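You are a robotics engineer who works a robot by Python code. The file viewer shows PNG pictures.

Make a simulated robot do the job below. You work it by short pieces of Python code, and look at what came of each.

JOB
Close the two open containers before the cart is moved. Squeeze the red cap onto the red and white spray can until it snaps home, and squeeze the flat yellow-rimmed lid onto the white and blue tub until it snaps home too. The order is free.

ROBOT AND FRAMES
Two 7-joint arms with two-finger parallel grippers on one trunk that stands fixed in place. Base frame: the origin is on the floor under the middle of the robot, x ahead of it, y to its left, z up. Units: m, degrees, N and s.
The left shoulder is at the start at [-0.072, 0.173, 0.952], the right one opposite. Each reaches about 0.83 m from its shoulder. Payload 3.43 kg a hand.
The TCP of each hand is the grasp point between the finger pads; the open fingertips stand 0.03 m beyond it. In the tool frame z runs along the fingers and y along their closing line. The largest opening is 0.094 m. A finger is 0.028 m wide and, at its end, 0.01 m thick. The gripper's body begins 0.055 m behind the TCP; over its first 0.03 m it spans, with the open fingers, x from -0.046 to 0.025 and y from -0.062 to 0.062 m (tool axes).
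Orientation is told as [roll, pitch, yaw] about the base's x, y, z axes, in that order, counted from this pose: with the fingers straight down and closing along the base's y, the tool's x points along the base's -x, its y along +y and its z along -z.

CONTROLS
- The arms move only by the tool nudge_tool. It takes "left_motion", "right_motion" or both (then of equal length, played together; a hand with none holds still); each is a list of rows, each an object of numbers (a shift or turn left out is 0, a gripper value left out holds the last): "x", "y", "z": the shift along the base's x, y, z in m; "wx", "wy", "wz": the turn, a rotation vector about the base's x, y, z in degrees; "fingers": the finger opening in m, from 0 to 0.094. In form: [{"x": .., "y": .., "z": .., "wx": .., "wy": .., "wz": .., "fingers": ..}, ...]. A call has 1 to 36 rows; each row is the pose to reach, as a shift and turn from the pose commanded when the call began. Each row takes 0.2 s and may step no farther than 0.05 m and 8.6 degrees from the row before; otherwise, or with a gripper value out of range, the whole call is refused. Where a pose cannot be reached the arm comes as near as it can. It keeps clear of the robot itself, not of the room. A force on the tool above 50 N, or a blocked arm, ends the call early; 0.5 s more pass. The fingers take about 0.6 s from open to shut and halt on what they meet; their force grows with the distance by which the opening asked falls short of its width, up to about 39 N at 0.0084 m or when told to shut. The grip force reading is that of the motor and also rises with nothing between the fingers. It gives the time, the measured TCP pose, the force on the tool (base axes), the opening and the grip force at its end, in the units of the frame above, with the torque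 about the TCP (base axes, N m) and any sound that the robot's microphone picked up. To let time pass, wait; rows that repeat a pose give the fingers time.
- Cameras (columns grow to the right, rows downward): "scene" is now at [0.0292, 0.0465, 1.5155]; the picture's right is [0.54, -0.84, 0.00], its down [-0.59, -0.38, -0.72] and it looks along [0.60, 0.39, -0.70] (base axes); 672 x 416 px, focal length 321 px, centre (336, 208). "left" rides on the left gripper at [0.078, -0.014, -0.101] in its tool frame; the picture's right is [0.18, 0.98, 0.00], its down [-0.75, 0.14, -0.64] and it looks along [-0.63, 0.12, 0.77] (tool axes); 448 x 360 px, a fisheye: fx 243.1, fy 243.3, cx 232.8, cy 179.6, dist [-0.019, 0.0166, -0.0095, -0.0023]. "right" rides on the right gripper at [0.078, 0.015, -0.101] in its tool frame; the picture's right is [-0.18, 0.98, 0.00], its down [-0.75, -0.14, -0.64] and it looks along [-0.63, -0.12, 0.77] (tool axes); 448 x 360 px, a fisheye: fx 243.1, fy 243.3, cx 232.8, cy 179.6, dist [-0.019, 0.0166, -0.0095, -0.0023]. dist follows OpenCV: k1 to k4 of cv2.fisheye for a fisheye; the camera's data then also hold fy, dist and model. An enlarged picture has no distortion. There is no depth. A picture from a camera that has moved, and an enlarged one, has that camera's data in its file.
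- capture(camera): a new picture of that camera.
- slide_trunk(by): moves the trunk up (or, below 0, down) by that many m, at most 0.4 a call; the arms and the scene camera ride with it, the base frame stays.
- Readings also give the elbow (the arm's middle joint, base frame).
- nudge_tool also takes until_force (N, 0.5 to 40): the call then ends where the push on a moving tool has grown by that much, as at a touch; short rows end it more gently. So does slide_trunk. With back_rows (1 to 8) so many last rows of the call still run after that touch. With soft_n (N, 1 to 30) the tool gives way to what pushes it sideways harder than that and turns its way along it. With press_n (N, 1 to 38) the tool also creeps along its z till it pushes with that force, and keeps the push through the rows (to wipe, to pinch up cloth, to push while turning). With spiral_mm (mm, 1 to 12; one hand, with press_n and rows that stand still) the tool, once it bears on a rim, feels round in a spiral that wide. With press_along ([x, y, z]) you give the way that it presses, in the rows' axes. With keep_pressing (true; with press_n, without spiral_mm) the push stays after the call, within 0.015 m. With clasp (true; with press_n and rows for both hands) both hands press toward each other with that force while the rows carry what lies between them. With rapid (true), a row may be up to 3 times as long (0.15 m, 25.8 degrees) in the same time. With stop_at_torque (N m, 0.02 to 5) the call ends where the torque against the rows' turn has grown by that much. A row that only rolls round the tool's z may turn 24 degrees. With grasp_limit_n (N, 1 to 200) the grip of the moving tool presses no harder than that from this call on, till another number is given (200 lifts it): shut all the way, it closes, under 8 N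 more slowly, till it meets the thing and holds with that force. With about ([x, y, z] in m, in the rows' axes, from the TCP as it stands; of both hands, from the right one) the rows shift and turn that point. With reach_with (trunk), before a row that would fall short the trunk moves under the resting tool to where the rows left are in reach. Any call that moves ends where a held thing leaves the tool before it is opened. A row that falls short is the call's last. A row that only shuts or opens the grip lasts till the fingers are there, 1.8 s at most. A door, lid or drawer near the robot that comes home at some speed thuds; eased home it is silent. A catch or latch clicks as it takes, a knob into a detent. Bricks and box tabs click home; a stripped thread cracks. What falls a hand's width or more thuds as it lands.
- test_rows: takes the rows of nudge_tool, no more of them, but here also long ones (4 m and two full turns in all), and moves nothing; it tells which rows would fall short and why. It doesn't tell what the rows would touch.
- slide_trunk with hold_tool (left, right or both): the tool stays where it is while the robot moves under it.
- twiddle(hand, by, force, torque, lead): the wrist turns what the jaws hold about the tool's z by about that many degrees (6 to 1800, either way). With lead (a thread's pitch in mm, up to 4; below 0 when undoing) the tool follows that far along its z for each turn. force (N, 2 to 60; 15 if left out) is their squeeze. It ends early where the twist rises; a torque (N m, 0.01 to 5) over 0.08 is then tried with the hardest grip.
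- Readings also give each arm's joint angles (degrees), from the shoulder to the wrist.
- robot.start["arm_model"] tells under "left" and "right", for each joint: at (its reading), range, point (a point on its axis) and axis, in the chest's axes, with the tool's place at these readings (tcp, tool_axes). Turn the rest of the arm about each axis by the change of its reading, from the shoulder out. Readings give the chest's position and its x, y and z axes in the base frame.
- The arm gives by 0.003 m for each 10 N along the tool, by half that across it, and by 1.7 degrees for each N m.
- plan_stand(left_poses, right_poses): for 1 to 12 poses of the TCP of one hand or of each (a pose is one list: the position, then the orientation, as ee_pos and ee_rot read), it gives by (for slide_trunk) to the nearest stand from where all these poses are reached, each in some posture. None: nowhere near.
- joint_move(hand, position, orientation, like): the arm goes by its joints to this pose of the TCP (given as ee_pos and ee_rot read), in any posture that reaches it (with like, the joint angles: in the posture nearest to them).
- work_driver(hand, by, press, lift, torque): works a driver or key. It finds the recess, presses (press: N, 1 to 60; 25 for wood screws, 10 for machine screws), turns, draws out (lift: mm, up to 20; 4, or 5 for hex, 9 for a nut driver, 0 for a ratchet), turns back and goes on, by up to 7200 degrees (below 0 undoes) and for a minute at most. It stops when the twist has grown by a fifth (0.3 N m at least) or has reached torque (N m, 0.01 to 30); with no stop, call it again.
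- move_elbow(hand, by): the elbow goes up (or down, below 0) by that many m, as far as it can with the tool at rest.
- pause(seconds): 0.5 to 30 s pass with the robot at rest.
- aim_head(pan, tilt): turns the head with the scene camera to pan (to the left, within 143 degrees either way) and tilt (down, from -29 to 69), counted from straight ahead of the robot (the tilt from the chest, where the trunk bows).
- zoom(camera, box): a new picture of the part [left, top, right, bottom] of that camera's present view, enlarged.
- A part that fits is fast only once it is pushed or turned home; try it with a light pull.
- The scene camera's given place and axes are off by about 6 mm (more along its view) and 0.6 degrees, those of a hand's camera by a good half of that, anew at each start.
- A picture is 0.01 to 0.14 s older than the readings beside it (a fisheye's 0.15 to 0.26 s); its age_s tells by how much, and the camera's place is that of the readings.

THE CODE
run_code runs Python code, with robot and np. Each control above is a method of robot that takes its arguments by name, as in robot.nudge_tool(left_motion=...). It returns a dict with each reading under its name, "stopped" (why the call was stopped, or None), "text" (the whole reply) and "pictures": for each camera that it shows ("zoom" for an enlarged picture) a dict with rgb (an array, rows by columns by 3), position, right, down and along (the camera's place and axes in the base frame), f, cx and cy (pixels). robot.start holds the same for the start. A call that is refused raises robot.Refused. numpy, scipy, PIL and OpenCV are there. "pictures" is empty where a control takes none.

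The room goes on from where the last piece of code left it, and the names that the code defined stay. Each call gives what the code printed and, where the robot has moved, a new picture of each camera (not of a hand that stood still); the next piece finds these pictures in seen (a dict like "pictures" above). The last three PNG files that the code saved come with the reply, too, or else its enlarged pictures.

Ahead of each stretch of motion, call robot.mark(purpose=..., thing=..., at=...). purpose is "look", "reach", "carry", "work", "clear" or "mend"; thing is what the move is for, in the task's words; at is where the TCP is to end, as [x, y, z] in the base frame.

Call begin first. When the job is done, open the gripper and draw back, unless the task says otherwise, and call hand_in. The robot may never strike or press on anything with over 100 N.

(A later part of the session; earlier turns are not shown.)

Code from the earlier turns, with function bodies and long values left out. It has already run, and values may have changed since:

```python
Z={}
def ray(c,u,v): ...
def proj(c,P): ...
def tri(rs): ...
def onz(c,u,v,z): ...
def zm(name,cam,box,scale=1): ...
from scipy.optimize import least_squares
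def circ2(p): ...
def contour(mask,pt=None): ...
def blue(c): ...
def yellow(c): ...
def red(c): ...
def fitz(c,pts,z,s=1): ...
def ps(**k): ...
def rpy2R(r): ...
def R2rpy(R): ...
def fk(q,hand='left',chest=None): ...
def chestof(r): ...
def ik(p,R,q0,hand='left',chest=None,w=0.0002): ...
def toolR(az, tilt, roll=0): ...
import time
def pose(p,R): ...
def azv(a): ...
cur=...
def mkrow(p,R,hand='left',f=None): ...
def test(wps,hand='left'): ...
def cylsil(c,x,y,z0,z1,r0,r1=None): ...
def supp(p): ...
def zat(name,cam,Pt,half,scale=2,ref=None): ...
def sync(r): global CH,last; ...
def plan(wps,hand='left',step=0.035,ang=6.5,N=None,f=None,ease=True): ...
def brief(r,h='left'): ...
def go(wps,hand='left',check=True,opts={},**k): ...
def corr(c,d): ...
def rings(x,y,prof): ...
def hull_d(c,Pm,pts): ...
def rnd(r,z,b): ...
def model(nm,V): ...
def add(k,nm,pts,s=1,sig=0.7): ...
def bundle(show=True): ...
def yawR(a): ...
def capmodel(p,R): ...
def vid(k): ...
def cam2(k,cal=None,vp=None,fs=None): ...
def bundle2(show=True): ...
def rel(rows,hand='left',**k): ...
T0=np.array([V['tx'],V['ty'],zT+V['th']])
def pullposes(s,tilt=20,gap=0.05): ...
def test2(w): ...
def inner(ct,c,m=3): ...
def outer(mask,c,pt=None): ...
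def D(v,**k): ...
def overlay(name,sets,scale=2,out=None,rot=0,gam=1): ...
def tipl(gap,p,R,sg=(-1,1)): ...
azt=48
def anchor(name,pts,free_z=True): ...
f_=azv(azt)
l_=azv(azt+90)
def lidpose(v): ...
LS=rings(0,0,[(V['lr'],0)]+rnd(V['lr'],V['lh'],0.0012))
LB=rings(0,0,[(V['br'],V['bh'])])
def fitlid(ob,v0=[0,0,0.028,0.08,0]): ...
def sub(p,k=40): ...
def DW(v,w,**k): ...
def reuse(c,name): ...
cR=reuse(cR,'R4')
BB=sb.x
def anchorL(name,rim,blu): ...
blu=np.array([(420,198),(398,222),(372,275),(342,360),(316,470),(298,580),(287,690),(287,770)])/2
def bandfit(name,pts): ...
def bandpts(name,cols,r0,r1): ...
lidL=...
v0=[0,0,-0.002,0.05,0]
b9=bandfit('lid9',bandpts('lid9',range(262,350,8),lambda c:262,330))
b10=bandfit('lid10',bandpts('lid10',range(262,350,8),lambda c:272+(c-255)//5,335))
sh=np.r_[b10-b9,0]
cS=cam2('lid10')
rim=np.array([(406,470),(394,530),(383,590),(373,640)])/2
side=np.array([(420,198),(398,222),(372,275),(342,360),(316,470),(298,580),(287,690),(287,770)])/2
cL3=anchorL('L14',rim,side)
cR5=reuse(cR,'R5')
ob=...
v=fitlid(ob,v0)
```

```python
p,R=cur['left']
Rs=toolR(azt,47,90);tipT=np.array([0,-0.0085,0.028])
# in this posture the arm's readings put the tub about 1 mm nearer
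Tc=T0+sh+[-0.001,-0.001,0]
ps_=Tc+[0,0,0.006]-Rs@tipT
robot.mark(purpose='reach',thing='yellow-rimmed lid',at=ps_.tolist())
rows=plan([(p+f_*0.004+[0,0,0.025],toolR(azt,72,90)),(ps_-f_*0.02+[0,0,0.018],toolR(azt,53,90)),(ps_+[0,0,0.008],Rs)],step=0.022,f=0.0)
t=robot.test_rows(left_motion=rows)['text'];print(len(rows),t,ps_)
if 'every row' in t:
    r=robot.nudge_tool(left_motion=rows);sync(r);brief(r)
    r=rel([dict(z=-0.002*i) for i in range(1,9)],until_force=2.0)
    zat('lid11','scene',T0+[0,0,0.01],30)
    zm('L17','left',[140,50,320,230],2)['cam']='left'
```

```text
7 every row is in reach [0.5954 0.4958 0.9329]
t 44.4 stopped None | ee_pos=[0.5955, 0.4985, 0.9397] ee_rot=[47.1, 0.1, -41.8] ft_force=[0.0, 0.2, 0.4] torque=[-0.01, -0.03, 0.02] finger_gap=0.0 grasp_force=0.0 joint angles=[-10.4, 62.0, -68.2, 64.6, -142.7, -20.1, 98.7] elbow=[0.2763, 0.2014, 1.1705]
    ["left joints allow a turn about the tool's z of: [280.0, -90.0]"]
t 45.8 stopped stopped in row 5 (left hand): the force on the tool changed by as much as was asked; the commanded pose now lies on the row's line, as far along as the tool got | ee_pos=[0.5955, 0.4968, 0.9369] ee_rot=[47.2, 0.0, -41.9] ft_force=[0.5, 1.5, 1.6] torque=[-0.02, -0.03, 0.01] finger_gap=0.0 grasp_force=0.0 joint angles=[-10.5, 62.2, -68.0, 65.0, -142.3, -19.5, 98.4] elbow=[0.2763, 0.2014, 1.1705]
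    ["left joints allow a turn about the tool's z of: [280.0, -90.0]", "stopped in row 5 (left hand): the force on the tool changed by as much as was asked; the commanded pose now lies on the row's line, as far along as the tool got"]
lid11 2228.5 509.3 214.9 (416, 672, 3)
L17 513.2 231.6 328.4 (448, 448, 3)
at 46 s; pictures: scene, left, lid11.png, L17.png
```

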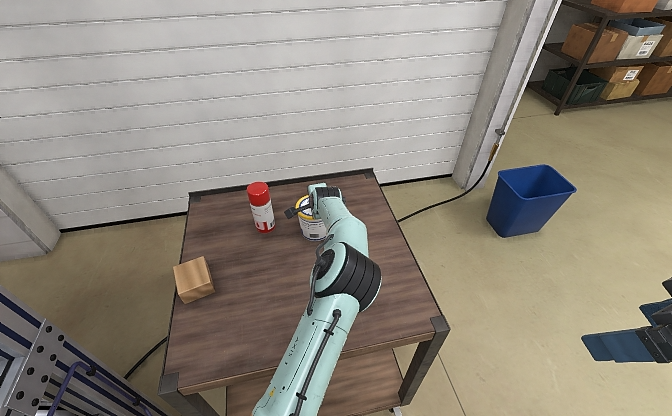

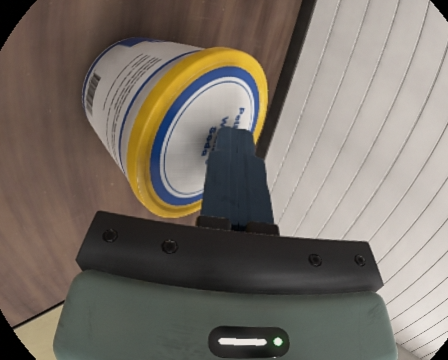

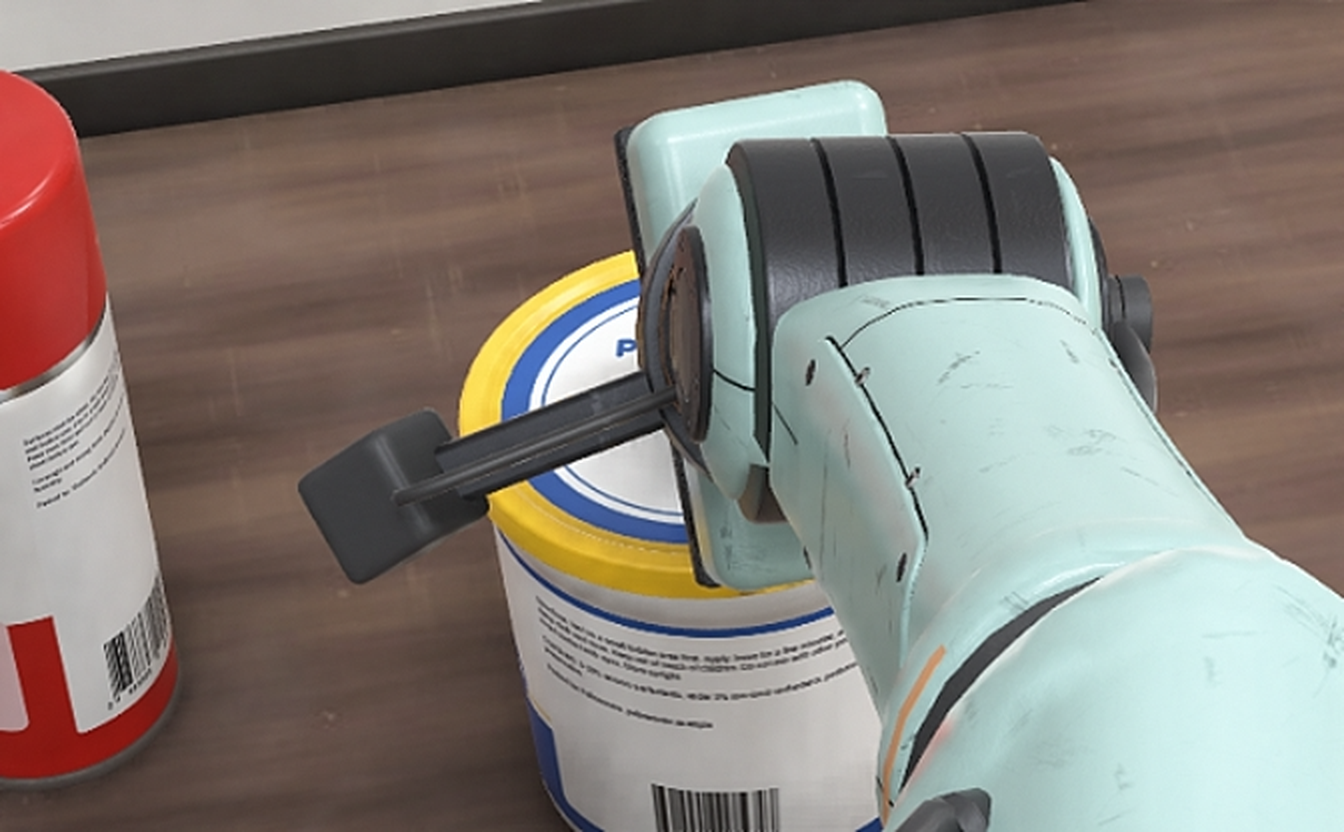

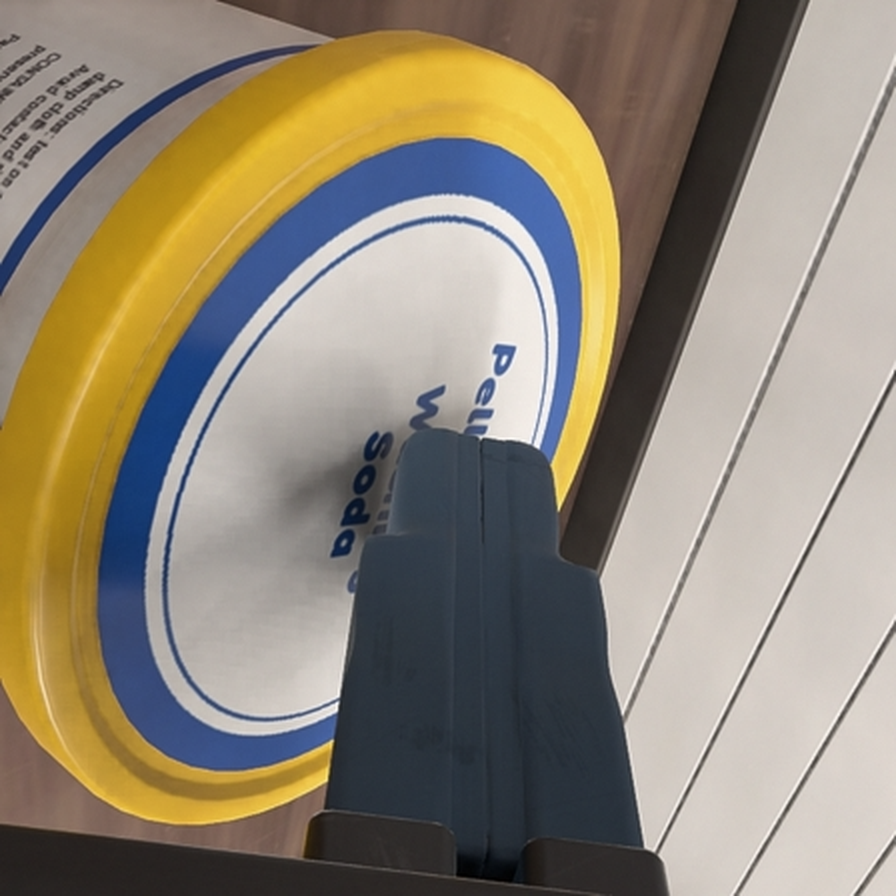

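```python
robot.mark(purpose='work',thing='yellow-rimmed lid',at=(cur['left'][0]-[0,0,0.005]).tolist())
r=rel([D(-f_*d_+[0,0,z_]) for d_,z_ in ((0.001,-0.0007),(0.002,-0.002),(0.0025,-0.004),(0.0025,-0.006))])
zat('lid12','scene',T0+[0,0,0.01],30)
zm('L18','left',[100,35,290,225],2)['cam']='left'
zm('R6','right',[282,145,332,195],2)['cam']='right'
```

```text
t 46.9 stopped None | ee_pos=[0.593, 0.4946, 0.9334] ee_rot=[47.6, 0.0, -41.7] ft_force=[1.6, 0.1, 5.0] torque=[0.11, -0.1, 0.0] finger_gap=0.0 grasp_force=0.2 joint angles=[-11.2, 62.8, -69.0, 66.3, -138.9, -18.6, 96.0] elbow=[0.278, 0.1975, 1.171]
    ["left joints allow a turn about the tool's z of: [280.0, -90.0]"]
lid12 2228.5 509.3 214.9 (416, 672, 3)
L18 451.3 323.4 352.0 (448, 448, 3)
R6 1671.2 -313.4 294.8 (448, 448, 3)
at 47 s; pictures: scene, left, lid12.png, L18.png, R6.png
```

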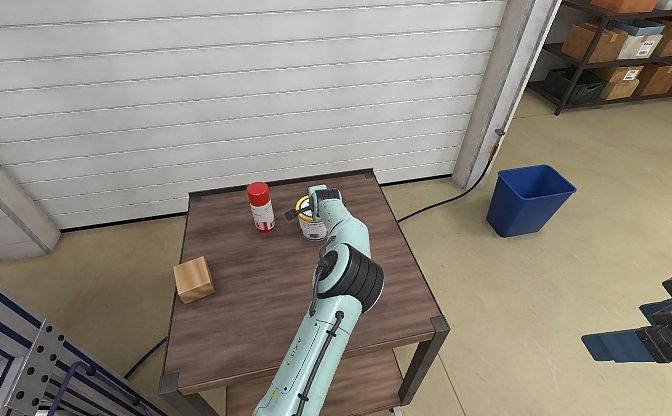

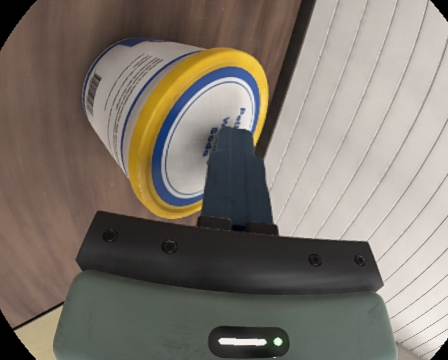

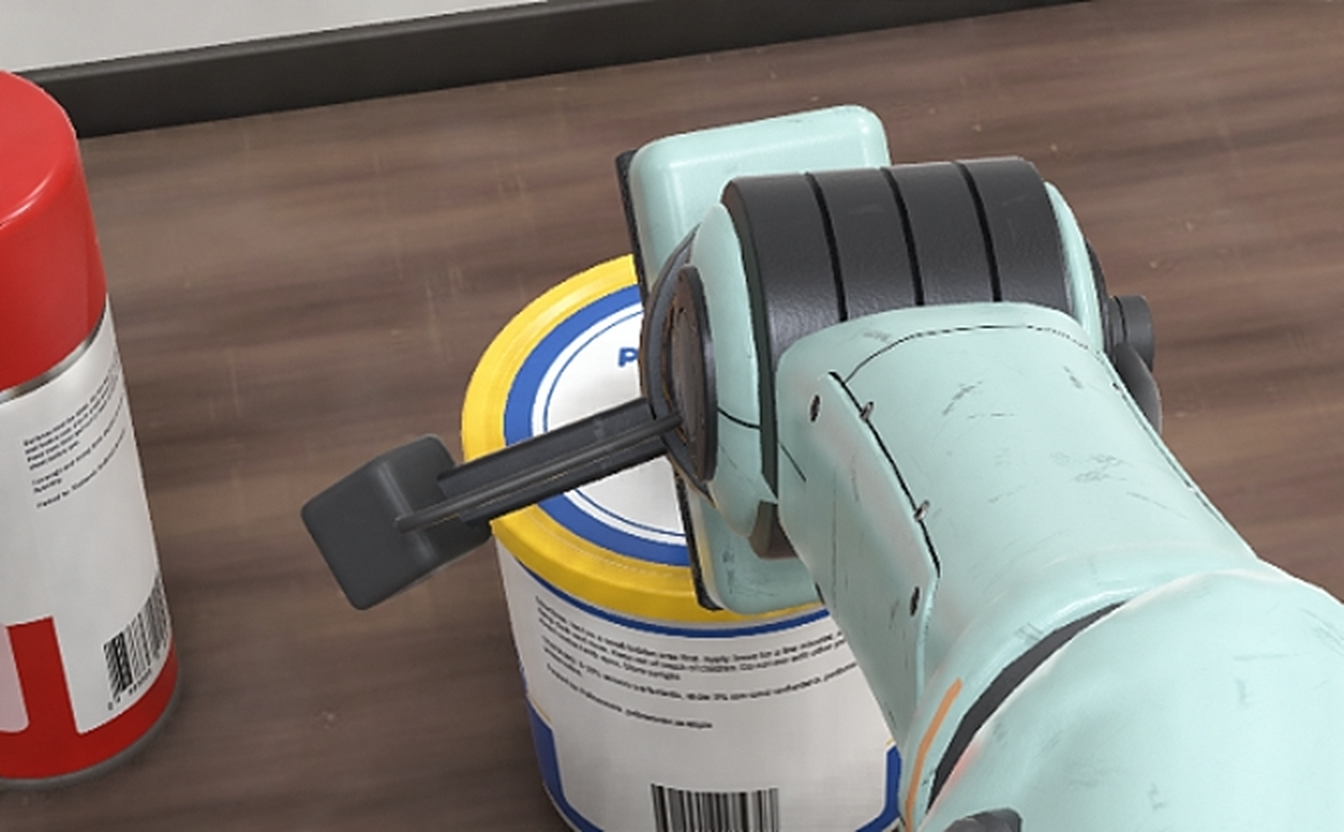

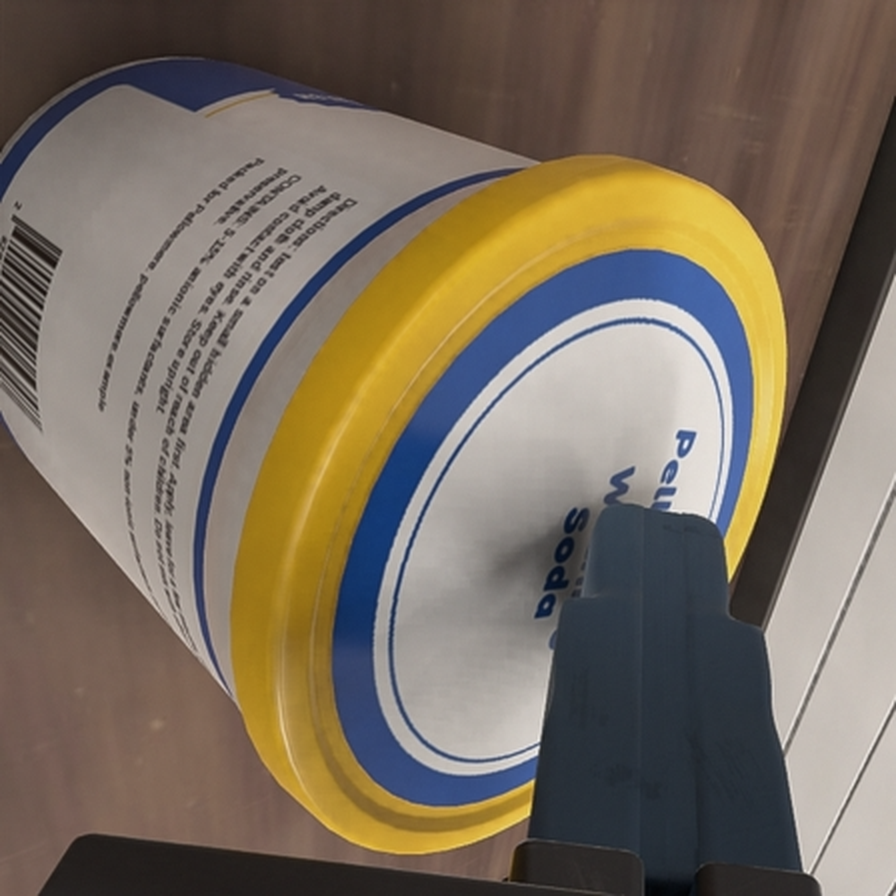

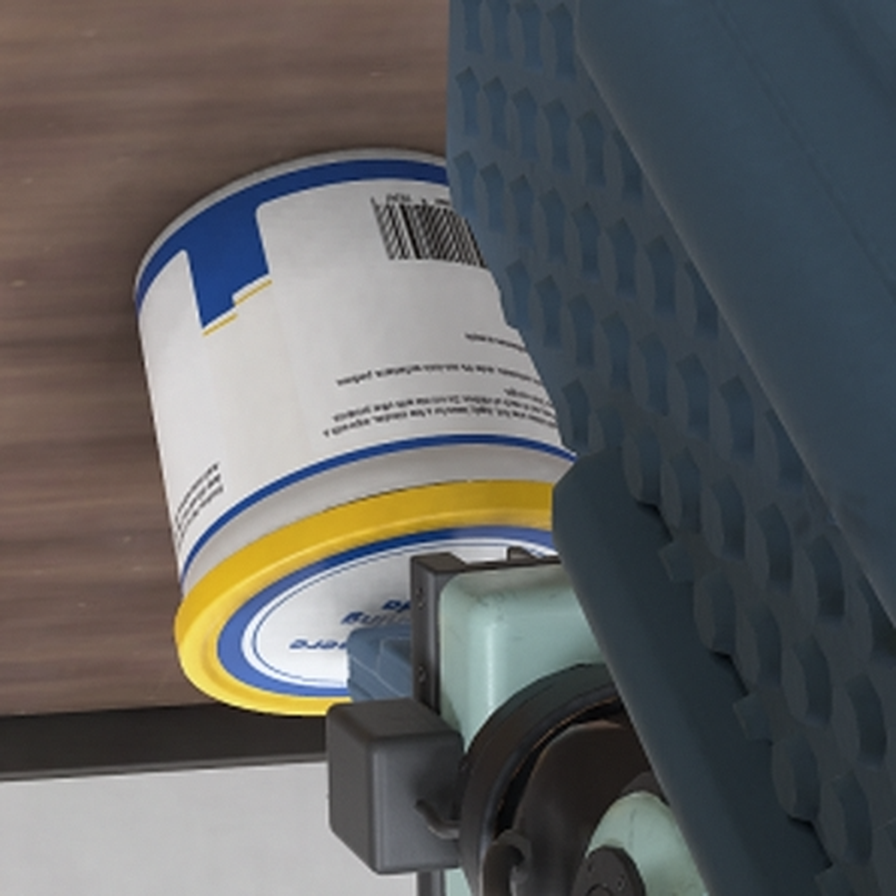

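```python
time.sleep(0.3)
zat('lid12','scene',T0+[0,0,0.01],30)
zm('L18','left',[100,35,290,225],2)['cam']='left'
zm('R6','right',[282,145,332,195],2)['cam']='right'
cS=cam2('lid12');cS['position']=cS['position']-sh+[0,-0.0003,0]
cR6=reuse(cR5,'R6')
ob=[(cS,LS,sub(outer(yellow(cS),cS,(320,285)),20)),(cS,LS,sub(outer(yellow(cS),cS,(250,172)),20)),(cR6,LS,sub(outer(yellow(cR6),cR),30))]
v=fitlid(ob,[0,0,-0.005,0,0])
```

```text
lid12 2228.5 509.3 214.9 (416, 672, 3)
L18 451.3 323.4 352.0 (448, 448, 3)
R6 1671.2 -313.4 294.8 (448, 448, 3)
fwd,left,up mm [-9.5271  0.4501  3.7575] pitch down, roll deg [1.0308 0.7516] 0.6140204590557943
at 47 s; pictures: lid12.png, L18.png, R6.png
```

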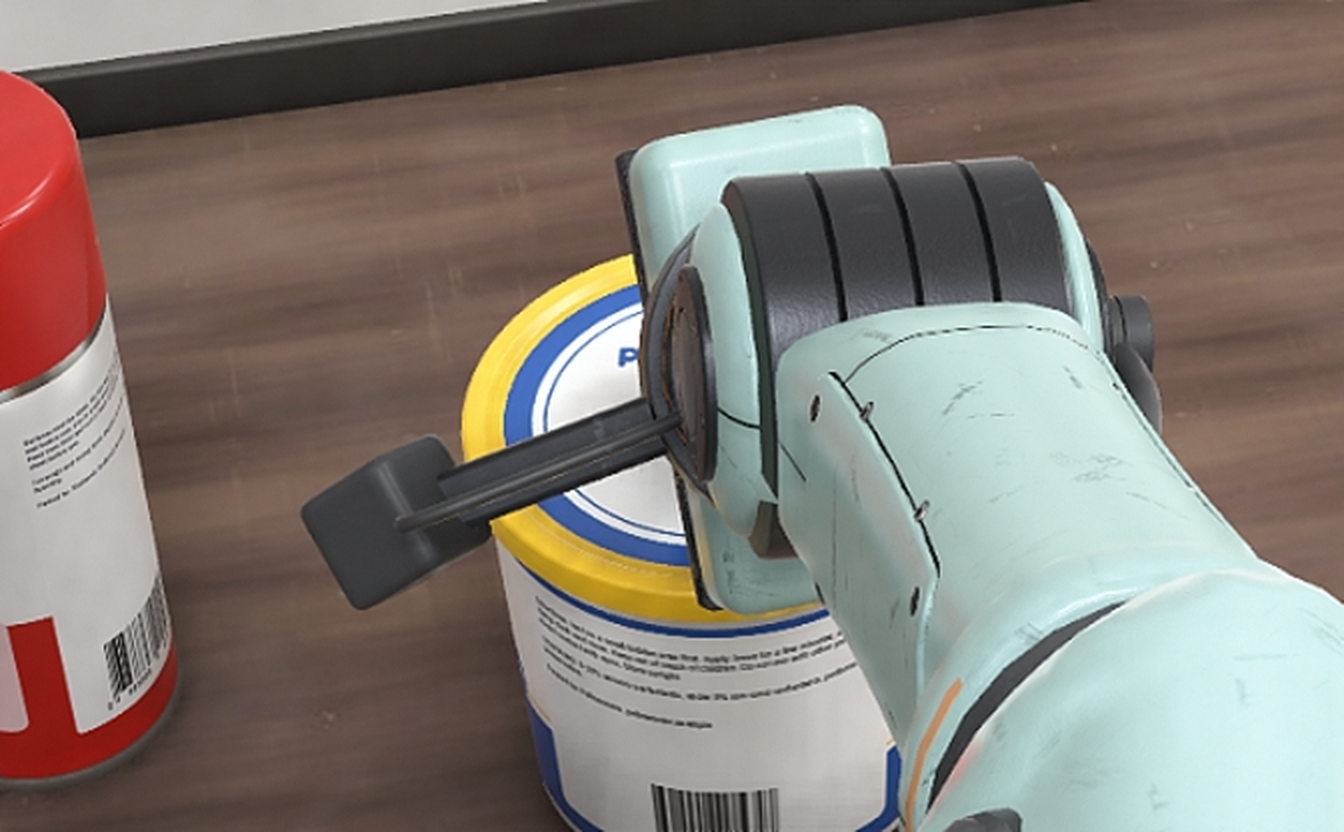

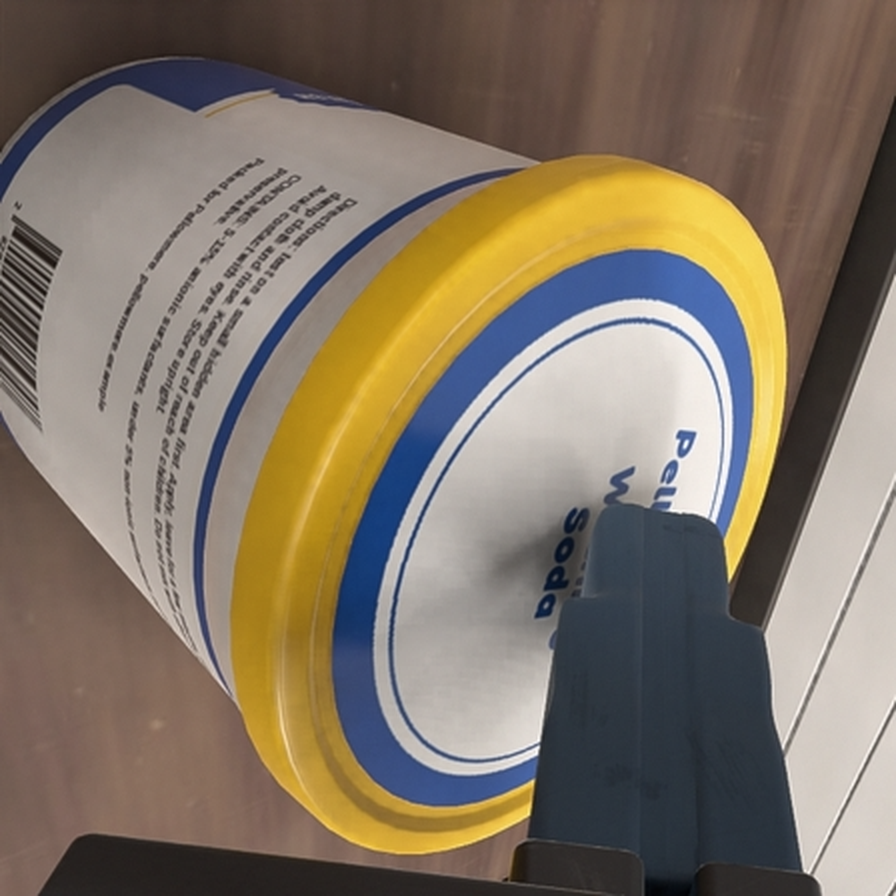

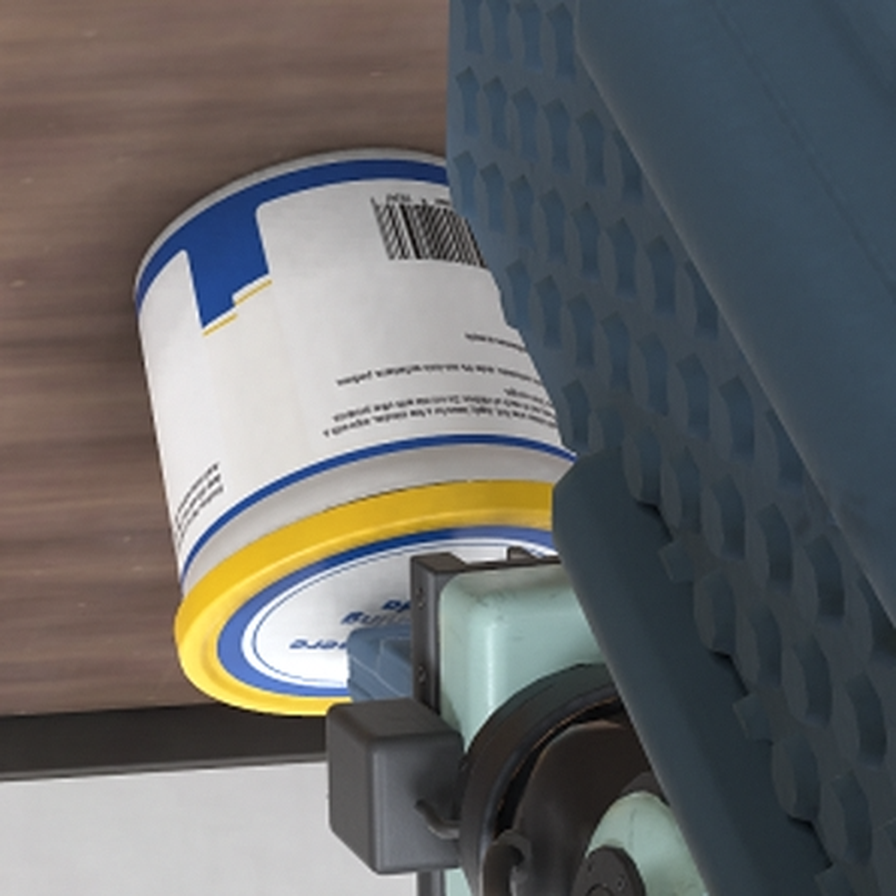

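```python
r=rel([D(f_*(0.0005+0.1*d_)+[0,0,-d_]) for d_ in np.arange(1,9)*0.0015],until_force=30)
zat('lid13','scene',T0+[0,0,0.01],30)
zm('L19','left',[100,35,290,225],2)['cam']='left'
zm('R7','right',[282,145,332,195],2)['cam']='right'
```

```text
t 48.7 stopped None | ee_pos=[0.5937, 0.4948, 0.931] ee_rot=[48.2, 0.0, -42.0] ft_force=[-3.1, -1.5, 17.6] torque=[0.13, -0.12, 0.01] finger_gap=0.0 grasp_force=0.0 joint angles=[-10.9, 63.3, -68.7, 66.4, -138.4, -17.4, 95.6] elbow=[0.278, 0.1984, 1.1674]
    ["left joints allow a turn about the tool's z of: [280.0, -90.0]", 'heard: snap']
lid13 2228.5 509.3 214.9 (416, 672, 3)
L19 451.3 323.4 352.0 (448, 448, 3)
R7 1671.2 -313.4 294.8 (448, 448, 3)
at 49 s; pictures: scene, lid13.png, L19.png, R7.png
```

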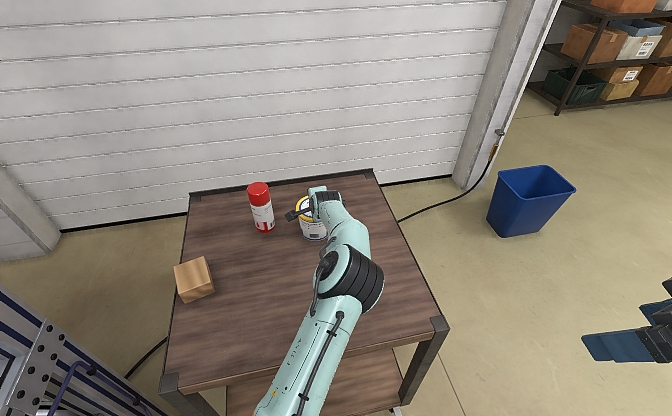

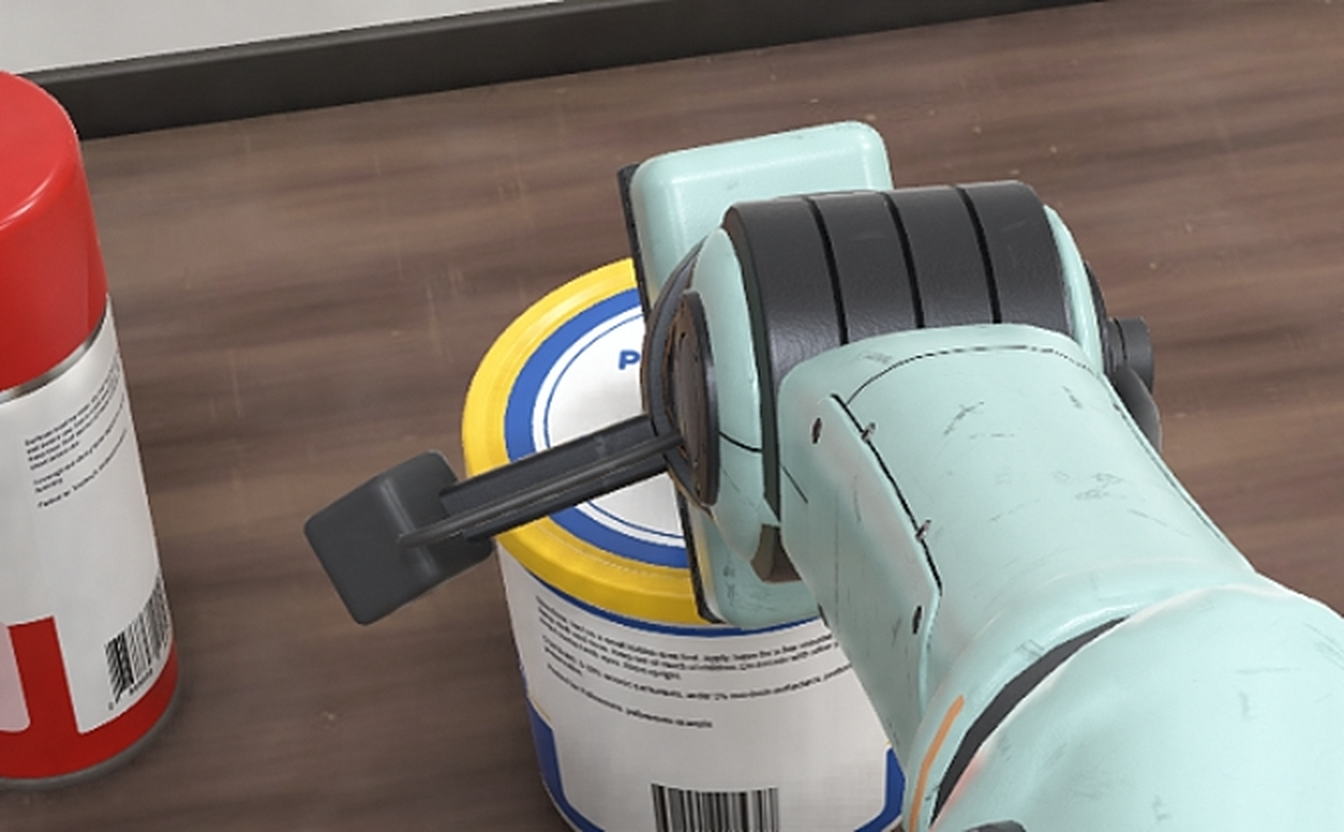

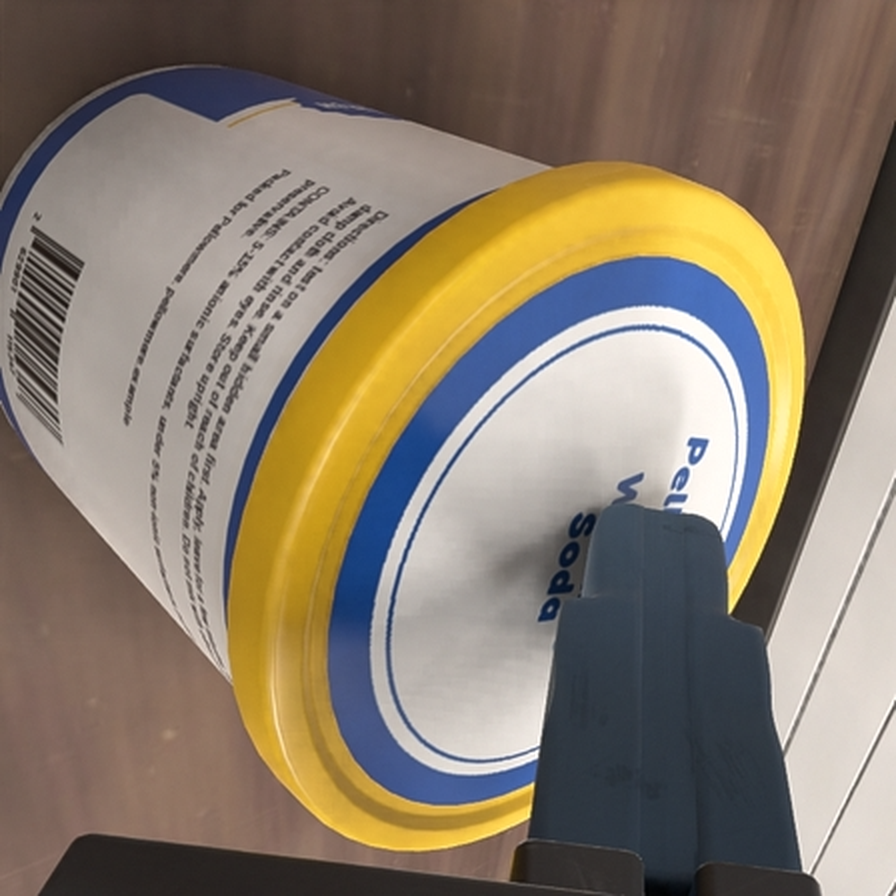

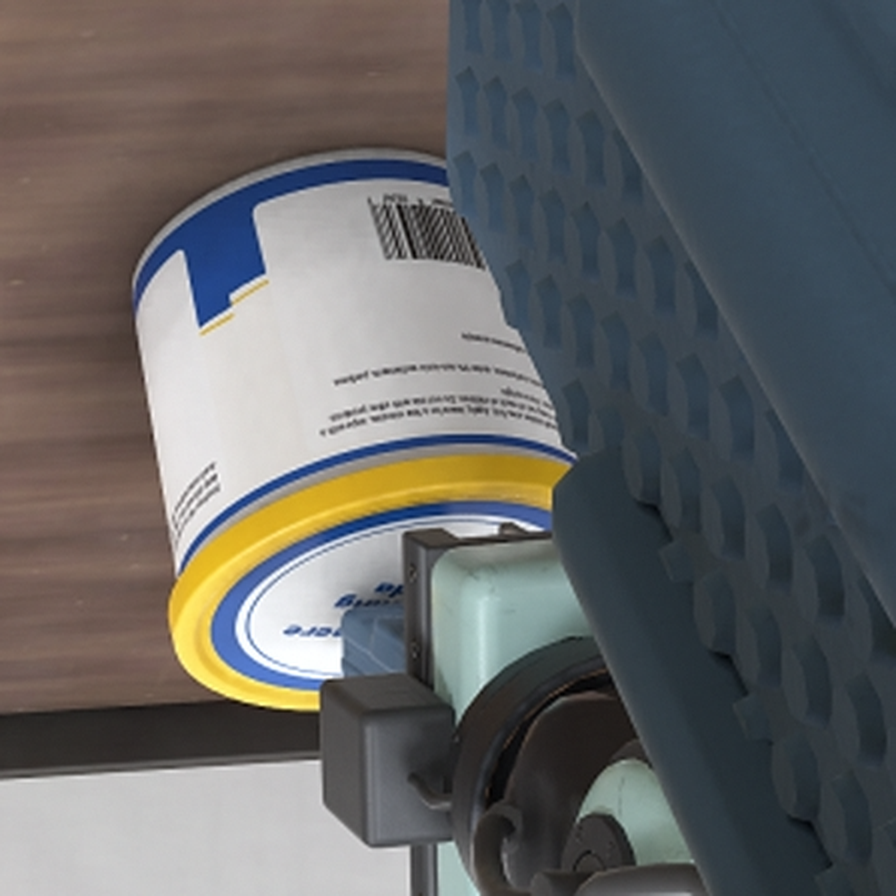

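```python
p,R=cur['left']
pe=p-f_*0.13+[0,0,0.085]
robot.mark(purpose='clear',thing='yellow-rimmed lid',at=pe.tolist())
rows=[D(-f_*d_+[0,0,z_],**({'fingers':0.094} if i>=3 else {})) for i,(d_,z_) in enumerate(((0.001,0.014),(0.005,0.038),(0.022,0.064),(0.05,0.084),(0.085,0.095),(0.115,0.1),(0.13,0.1)))]
t=robot.test_rows(left_motion=[{a_:float(b_) for a_,b_ in w_.items()} for w_ in rows])['text'];print(t)
if 'every row' in t:
    r=rel(rows)
    zat('lid14','scene',T0+[0,0,0.0],30)
    zat('L20','left',T0-[0,0,0.02],62)
    zm('both','scene',[235,172,345,248],2)['cam']='scene'
```

```text
every row is in reach
t 50.7 stopped None | ee_pos=[0.5092, 0.4017, 1.0198] ee_rot=[46.9, -0.3, -42.1] ft_force=[0.7, 0.0, -0.4] torque=[0.01, 0.03, 0.02] finger_gap=0.0935 grasp_force=0.1 joint angles=[-42.6, 51.4, -83.7, 98.3, -139.4, -15.0, 91.6] elbow=[0.2052, 0.1034, 1.2791]
    ["left joints allow a turn about the tool's z of: [280.0, -100.0]"]
lid14 2228.5 509.3 201.1 (416, 672, 3)
L20 654.0 223.0 574.5 (448, 448, 3)
both 1759.3 587.8 197.1 (416, 672, 3)
at 51 s; pictures: scene, left, lid14.png, L20.png, both.png
```

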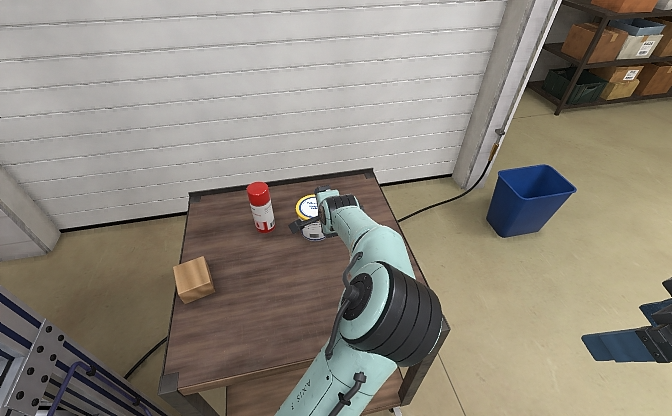

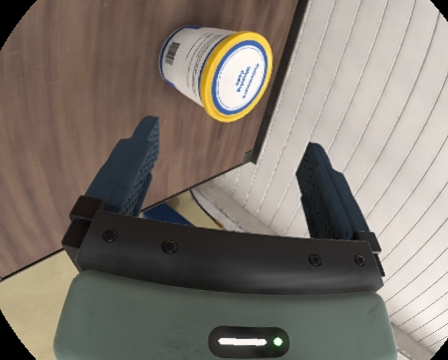

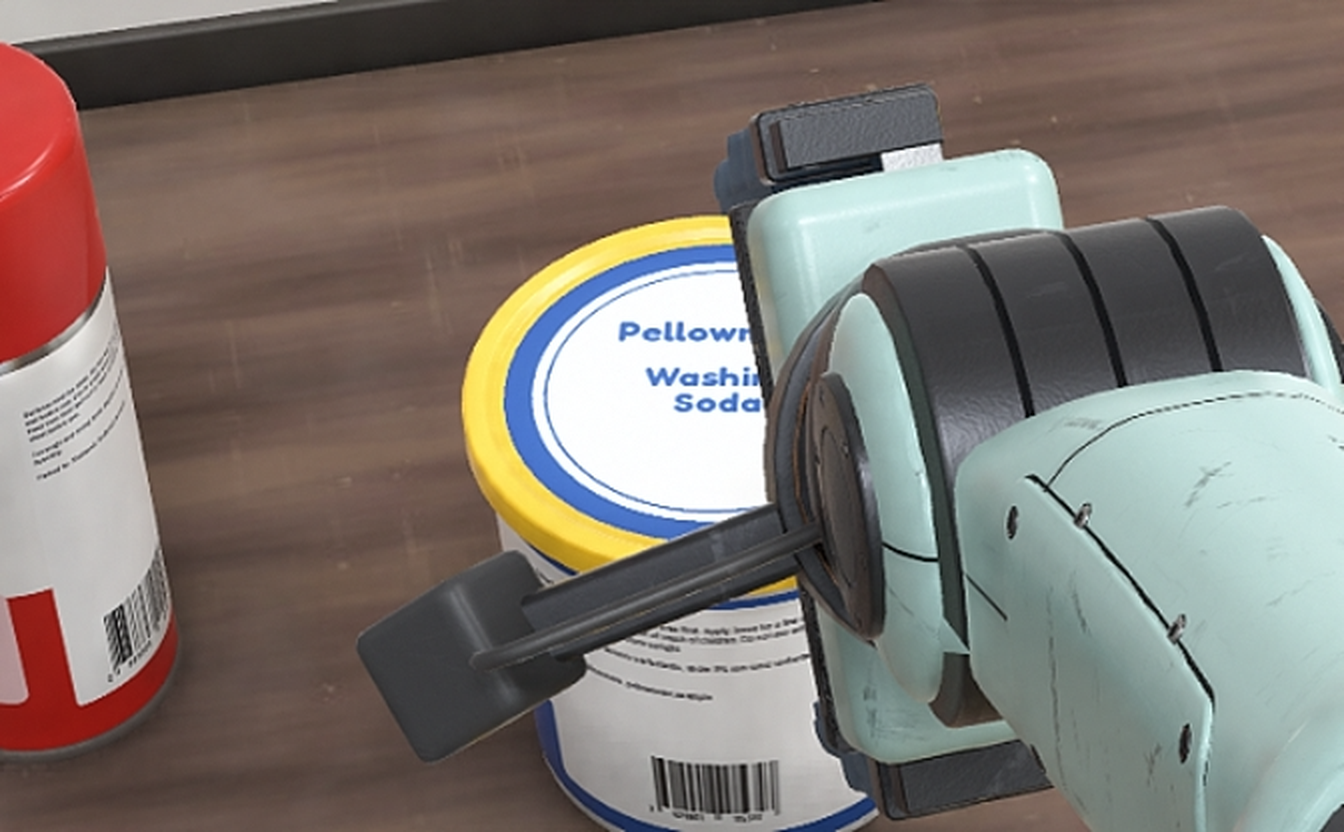

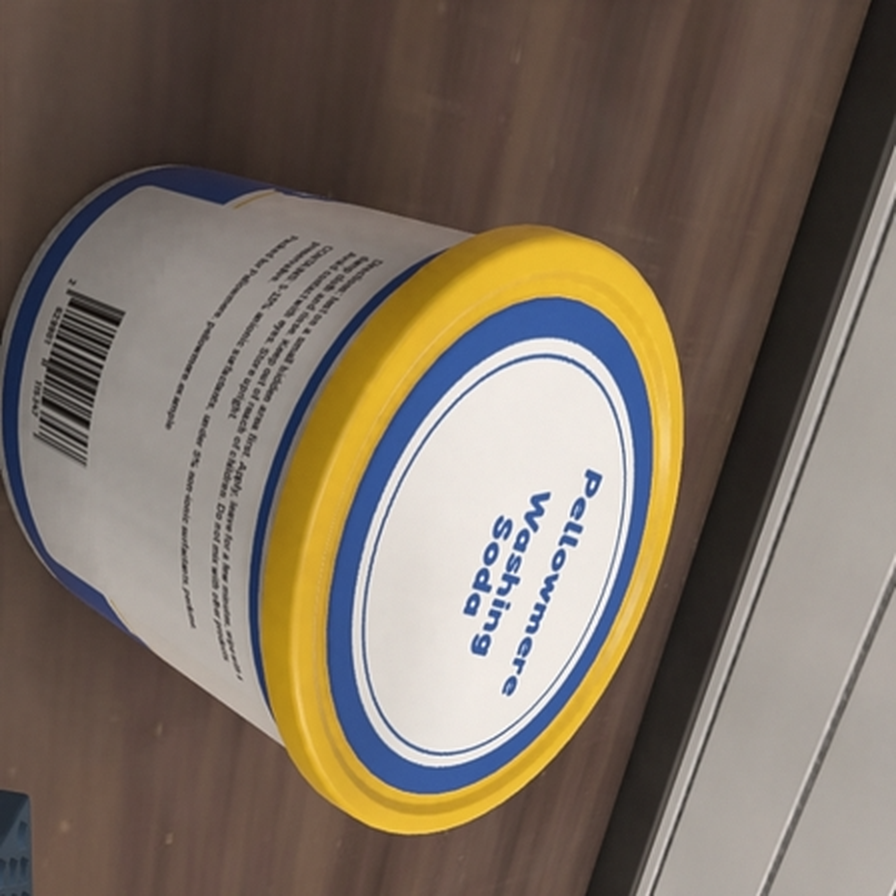

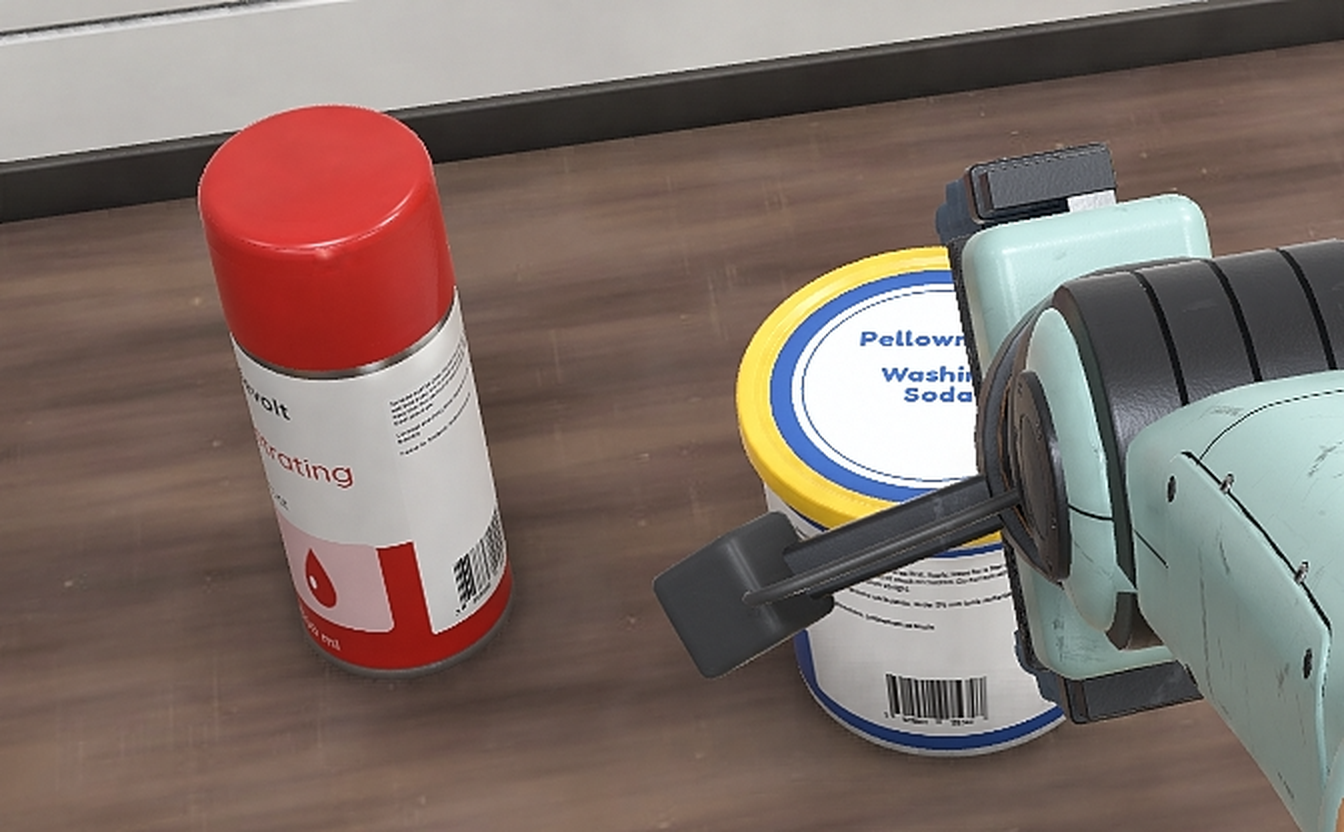

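```python
c=cam2('L20')
ob=[(c,LS,sub(outer(yellow(c),c,(245,275)))),(c,LB,sub(outer(blue(c),c,(245,275))))]
def f(v):
    o,Rl=lidpose(v);return np.concatenate([hull_d(c_,M@Rl.T+o,pts) for c_,M,pts in ob])
s=least_squares(f,[0,0,-0.006,0,0],x_scale=0.01);print('tilt deg',np.degrees(s.x[3:]),'rms px',np.std(s.fun))
cS=cam2('lid14');cS['position']=cS['position']-sh+[0,-0.0003,0]
pts=np.array([(700,216),(620,231),(540,272),(480,337),(462,405),(475,480),(520,537),(570,570),(770,595)])/2
s=least_squares(lambda v:hull_d(cS,LS+T0+[0,0,v[0]]+l_*v[1],pts),[-0.006,0],x_scale=0.01);print('skirt below rim / sideways mm',s.x*1000,np.std(s.fun))
```

```text
tilt deg [0.0685 0.0498] rms px 0.3251180757458009
skirt below rim / sideways mm [-6.476 -0.359] 0.45187452849892207
at 51 s; pictures: none, as the robot has not moved
```

Request:
hand_in()

```text
Handed in.
```

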